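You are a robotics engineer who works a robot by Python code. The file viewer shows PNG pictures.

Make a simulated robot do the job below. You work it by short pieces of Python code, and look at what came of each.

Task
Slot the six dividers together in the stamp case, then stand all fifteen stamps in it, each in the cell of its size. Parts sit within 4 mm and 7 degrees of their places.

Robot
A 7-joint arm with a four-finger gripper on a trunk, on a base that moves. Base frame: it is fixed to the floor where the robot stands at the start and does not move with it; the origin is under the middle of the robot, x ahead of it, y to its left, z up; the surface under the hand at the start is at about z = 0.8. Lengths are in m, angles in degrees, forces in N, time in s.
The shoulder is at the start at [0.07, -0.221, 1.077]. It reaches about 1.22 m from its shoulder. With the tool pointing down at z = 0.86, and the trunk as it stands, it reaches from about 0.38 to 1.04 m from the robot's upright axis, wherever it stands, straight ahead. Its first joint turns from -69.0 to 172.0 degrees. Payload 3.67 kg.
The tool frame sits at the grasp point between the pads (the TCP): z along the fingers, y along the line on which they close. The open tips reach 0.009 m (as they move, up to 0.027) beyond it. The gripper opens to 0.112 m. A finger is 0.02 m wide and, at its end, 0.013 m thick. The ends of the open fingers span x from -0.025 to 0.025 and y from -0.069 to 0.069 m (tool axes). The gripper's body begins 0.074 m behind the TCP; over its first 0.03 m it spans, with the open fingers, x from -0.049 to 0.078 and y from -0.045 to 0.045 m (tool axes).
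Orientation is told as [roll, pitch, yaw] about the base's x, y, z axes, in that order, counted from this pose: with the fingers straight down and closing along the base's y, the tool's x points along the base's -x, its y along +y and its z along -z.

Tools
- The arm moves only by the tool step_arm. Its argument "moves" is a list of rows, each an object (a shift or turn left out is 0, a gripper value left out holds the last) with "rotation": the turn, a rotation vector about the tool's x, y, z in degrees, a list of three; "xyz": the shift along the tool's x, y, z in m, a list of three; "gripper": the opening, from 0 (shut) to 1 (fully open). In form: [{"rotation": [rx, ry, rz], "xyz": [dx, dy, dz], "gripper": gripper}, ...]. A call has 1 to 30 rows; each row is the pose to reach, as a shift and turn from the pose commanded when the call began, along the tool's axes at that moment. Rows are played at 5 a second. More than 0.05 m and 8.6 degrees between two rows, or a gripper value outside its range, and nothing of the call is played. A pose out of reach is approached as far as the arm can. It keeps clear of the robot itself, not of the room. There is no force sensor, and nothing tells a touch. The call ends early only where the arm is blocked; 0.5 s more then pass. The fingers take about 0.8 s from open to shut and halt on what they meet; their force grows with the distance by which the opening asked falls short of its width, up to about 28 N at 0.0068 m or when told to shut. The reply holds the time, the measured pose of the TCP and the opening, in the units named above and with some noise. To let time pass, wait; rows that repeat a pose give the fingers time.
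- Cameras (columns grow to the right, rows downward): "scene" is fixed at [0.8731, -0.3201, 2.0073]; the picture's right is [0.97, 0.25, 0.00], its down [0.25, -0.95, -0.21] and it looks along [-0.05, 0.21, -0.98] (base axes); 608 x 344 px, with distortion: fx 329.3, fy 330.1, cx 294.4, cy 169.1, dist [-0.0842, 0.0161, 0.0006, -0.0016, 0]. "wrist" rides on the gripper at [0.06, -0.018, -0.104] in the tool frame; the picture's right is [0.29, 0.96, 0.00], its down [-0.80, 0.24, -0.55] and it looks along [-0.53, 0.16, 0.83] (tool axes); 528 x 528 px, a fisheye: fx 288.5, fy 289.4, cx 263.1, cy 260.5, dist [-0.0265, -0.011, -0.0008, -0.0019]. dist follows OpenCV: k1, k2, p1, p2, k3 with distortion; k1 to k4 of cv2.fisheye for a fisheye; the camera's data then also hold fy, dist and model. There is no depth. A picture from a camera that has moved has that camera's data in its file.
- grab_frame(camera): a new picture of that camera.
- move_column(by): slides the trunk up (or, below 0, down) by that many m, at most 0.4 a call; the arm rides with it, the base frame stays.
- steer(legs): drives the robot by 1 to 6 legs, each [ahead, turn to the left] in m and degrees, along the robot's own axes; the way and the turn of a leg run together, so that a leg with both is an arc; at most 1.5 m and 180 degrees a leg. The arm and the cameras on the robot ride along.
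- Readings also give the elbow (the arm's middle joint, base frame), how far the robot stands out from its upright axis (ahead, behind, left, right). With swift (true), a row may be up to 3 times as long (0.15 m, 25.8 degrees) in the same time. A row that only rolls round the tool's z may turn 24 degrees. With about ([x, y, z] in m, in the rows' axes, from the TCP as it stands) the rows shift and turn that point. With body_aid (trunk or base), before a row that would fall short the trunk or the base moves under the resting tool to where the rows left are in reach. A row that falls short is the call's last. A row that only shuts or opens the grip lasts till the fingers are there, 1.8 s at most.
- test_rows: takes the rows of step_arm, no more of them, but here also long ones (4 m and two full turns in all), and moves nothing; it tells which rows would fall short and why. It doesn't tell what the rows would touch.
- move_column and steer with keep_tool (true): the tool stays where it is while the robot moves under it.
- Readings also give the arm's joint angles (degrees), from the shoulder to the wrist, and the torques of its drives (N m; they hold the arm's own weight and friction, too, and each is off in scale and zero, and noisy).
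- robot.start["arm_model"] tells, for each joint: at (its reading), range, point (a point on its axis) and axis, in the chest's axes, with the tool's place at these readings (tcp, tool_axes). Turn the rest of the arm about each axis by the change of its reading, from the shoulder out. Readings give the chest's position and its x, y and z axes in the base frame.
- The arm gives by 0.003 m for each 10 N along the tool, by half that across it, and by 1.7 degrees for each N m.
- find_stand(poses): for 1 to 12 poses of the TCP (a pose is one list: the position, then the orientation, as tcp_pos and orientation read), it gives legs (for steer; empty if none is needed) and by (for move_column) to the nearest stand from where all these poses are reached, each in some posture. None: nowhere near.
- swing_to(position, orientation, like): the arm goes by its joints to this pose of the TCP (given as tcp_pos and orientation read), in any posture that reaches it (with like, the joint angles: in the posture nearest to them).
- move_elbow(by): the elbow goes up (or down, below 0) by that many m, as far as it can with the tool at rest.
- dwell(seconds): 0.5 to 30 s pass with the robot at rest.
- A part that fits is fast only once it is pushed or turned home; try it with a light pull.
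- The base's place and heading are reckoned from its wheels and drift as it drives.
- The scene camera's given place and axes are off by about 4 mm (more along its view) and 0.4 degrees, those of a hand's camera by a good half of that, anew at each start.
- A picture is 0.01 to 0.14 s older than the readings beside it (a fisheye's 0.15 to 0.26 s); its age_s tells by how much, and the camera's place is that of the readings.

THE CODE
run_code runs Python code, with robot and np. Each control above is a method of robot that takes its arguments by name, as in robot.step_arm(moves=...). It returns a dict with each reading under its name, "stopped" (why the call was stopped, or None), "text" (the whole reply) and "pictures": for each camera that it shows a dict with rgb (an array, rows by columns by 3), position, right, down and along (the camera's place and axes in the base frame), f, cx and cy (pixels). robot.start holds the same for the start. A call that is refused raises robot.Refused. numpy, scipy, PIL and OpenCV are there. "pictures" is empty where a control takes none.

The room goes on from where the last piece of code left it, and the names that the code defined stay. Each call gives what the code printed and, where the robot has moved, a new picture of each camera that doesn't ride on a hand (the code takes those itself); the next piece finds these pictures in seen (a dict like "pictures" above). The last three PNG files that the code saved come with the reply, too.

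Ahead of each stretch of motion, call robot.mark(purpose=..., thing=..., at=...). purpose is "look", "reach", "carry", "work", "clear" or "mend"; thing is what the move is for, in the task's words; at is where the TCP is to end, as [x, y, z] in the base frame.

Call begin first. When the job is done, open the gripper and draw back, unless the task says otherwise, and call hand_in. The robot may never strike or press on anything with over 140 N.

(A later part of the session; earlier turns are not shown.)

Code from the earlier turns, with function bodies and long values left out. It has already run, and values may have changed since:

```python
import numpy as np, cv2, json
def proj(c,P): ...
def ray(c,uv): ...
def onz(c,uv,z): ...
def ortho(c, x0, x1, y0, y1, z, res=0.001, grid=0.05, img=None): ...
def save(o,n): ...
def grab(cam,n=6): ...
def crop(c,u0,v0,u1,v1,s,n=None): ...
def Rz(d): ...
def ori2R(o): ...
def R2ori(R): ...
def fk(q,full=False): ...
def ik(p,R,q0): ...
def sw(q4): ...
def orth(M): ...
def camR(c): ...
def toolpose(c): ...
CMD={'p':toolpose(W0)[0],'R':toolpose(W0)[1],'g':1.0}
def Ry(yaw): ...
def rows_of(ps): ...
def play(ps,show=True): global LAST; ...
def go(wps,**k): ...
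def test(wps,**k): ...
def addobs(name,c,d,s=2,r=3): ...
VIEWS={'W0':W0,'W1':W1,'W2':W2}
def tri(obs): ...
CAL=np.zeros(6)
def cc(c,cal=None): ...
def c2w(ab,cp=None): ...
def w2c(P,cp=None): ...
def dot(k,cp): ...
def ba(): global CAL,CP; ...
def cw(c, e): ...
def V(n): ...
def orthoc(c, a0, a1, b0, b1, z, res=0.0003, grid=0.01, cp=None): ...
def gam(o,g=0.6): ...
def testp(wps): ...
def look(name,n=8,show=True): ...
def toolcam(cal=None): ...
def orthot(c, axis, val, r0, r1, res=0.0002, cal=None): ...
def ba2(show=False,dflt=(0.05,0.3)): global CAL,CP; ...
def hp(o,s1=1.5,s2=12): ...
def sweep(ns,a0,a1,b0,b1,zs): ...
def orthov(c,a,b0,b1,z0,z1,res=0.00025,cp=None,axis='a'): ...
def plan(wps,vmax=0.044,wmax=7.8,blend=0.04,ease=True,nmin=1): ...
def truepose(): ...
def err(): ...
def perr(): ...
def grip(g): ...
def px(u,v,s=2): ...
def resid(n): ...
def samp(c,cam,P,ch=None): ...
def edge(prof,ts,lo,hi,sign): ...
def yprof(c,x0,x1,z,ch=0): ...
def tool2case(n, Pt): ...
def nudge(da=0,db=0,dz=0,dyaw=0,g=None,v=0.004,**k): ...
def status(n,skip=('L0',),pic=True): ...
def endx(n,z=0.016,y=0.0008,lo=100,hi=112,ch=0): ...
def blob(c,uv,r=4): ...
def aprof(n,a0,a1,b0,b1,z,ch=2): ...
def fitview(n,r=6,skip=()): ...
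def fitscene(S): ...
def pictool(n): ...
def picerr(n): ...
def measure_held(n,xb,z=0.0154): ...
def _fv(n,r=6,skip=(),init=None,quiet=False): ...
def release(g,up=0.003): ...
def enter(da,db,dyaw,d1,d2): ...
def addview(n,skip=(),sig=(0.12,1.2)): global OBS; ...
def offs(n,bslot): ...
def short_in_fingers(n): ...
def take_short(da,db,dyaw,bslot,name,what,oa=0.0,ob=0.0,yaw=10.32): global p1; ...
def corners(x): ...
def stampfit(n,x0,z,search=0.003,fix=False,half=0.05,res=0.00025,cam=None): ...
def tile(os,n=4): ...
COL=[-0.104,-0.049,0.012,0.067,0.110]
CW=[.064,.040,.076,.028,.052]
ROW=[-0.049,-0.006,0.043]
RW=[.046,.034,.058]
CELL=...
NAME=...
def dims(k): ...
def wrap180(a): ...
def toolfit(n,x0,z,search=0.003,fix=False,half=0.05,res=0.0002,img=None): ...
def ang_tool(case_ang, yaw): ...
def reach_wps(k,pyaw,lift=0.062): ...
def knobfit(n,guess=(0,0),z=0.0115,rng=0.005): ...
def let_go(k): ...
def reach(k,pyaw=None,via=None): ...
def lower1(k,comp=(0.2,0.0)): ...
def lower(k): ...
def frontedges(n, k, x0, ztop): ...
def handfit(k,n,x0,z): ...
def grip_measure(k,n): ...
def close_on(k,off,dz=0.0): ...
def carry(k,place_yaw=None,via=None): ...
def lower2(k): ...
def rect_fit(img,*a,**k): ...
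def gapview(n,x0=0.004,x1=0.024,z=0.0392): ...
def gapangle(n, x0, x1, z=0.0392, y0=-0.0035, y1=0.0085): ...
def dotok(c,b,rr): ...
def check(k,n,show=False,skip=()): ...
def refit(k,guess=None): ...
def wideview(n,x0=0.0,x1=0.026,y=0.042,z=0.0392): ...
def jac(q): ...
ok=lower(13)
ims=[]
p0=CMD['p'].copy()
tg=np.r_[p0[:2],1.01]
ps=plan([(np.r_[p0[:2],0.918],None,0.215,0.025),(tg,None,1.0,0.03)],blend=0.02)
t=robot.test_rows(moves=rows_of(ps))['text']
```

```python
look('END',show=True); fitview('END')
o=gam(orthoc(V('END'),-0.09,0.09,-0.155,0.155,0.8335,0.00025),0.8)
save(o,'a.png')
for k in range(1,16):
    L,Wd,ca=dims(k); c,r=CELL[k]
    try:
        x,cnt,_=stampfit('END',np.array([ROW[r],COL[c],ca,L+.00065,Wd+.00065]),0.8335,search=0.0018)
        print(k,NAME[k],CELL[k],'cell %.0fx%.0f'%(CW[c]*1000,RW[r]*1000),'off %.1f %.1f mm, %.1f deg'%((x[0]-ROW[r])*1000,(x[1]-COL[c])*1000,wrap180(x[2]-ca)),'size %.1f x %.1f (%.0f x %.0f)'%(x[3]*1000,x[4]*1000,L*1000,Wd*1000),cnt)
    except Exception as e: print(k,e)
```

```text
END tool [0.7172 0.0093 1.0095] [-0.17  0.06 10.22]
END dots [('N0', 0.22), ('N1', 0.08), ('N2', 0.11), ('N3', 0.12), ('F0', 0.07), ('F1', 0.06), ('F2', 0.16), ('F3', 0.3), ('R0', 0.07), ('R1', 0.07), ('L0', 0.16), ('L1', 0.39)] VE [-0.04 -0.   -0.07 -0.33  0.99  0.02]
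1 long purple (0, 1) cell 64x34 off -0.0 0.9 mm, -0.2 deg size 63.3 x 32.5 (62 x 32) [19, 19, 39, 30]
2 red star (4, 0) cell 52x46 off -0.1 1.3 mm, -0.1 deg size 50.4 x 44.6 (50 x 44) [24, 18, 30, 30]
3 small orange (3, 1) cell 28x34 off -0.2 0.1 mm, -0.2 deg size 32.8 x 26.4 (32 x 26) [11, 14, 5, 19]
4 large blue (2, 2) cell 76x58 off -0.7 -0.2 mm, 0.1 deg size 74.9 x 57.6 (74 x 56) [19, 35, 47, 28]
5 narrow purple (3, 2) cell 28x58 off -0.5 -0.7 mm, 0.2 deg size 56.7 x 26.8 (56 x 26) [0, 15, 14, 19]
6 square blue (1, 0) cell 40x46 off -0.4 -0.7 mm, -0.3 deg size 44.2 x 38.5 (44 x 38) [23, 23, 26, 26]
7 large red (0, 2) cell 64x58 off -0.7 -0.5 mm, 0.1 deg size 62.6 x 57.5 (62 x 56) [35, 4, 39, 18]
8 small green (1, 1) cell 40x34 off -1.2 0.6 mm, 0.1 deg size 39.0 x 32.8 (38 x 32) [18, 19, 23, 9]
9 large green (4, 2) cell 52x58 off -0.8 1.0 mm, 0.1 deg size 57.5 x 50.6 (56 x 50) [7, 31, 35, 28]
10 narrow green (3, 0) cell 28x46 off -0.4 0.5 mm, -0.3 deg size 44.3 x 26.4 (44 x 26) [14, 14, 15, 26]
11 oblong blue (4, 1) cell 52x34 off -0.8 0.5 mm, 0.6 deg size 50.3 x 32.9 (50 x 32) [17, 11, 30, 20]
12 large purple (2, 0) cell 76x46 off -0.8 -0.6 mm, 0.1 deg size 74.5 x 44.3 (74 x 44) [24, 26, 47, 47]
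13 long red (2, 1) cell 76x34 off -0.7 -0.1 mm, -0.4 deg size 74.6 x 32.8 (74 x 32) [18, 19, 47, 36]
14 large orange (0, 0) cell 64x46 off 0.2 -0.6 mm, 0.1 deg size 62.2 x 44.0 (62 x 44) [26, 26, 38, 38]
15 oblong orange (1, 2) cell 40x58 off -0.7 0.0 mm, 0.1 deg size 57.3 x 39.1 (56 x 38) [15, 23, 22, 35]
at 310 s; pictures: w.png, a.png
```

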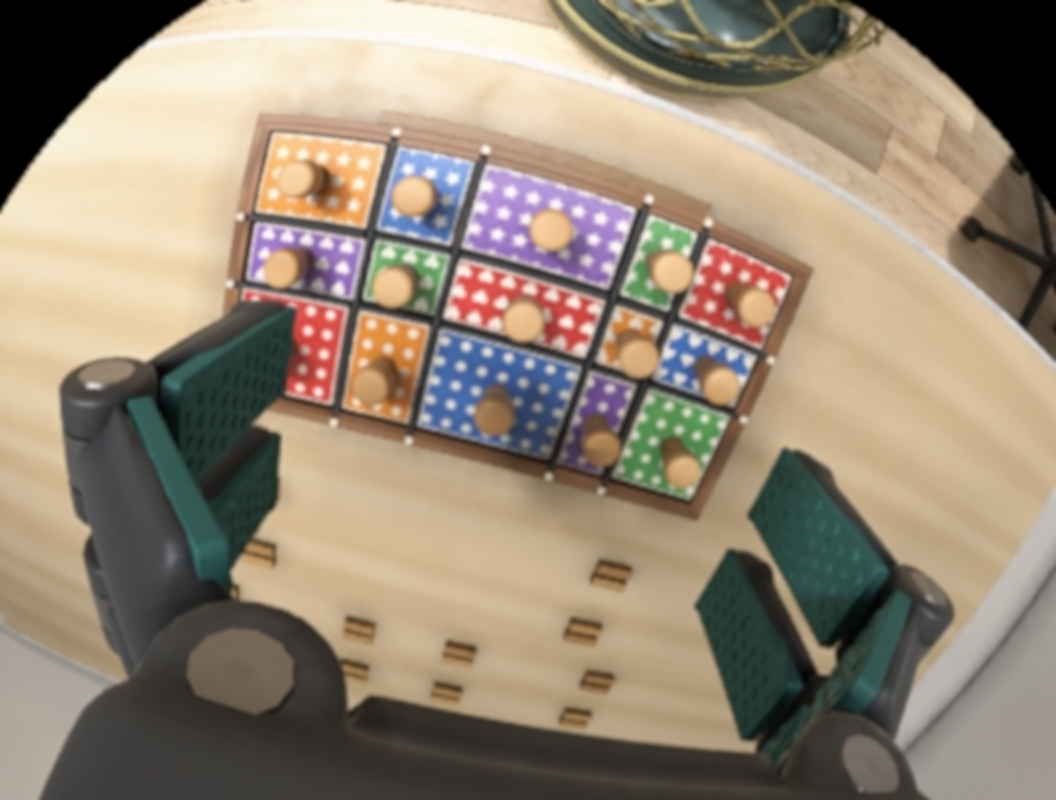

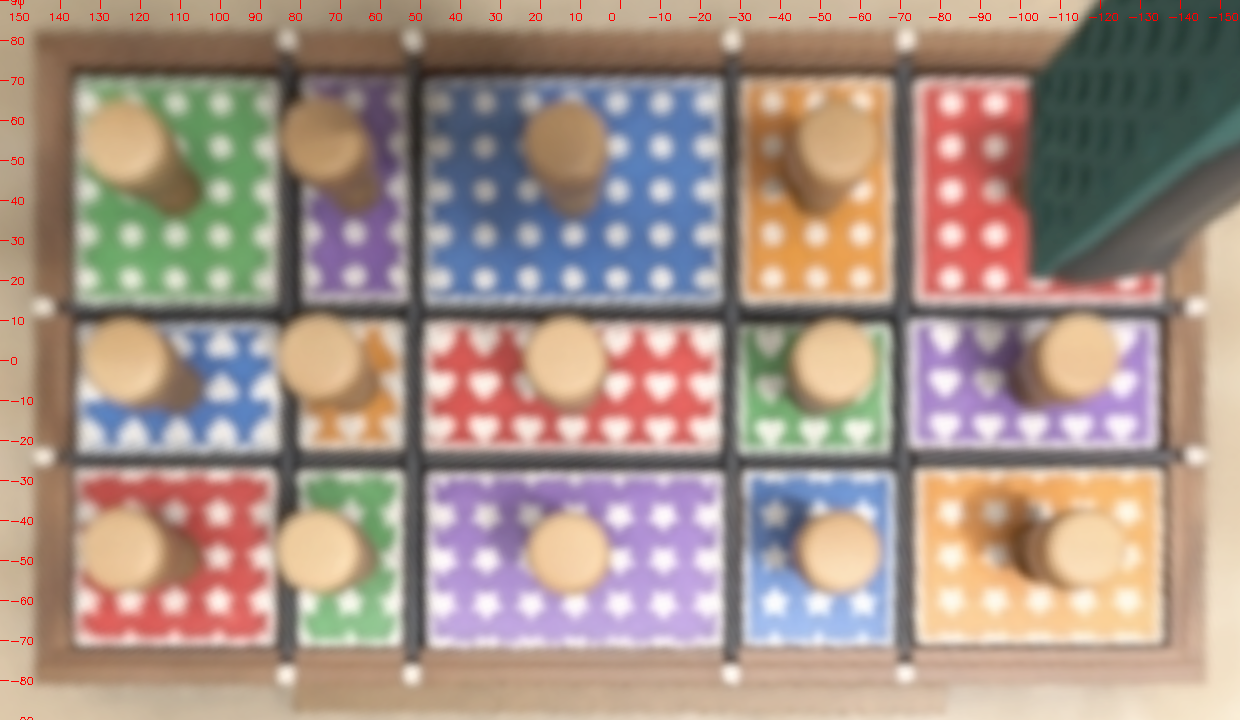

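Request:
hand_in()

```text
Handed in.
```

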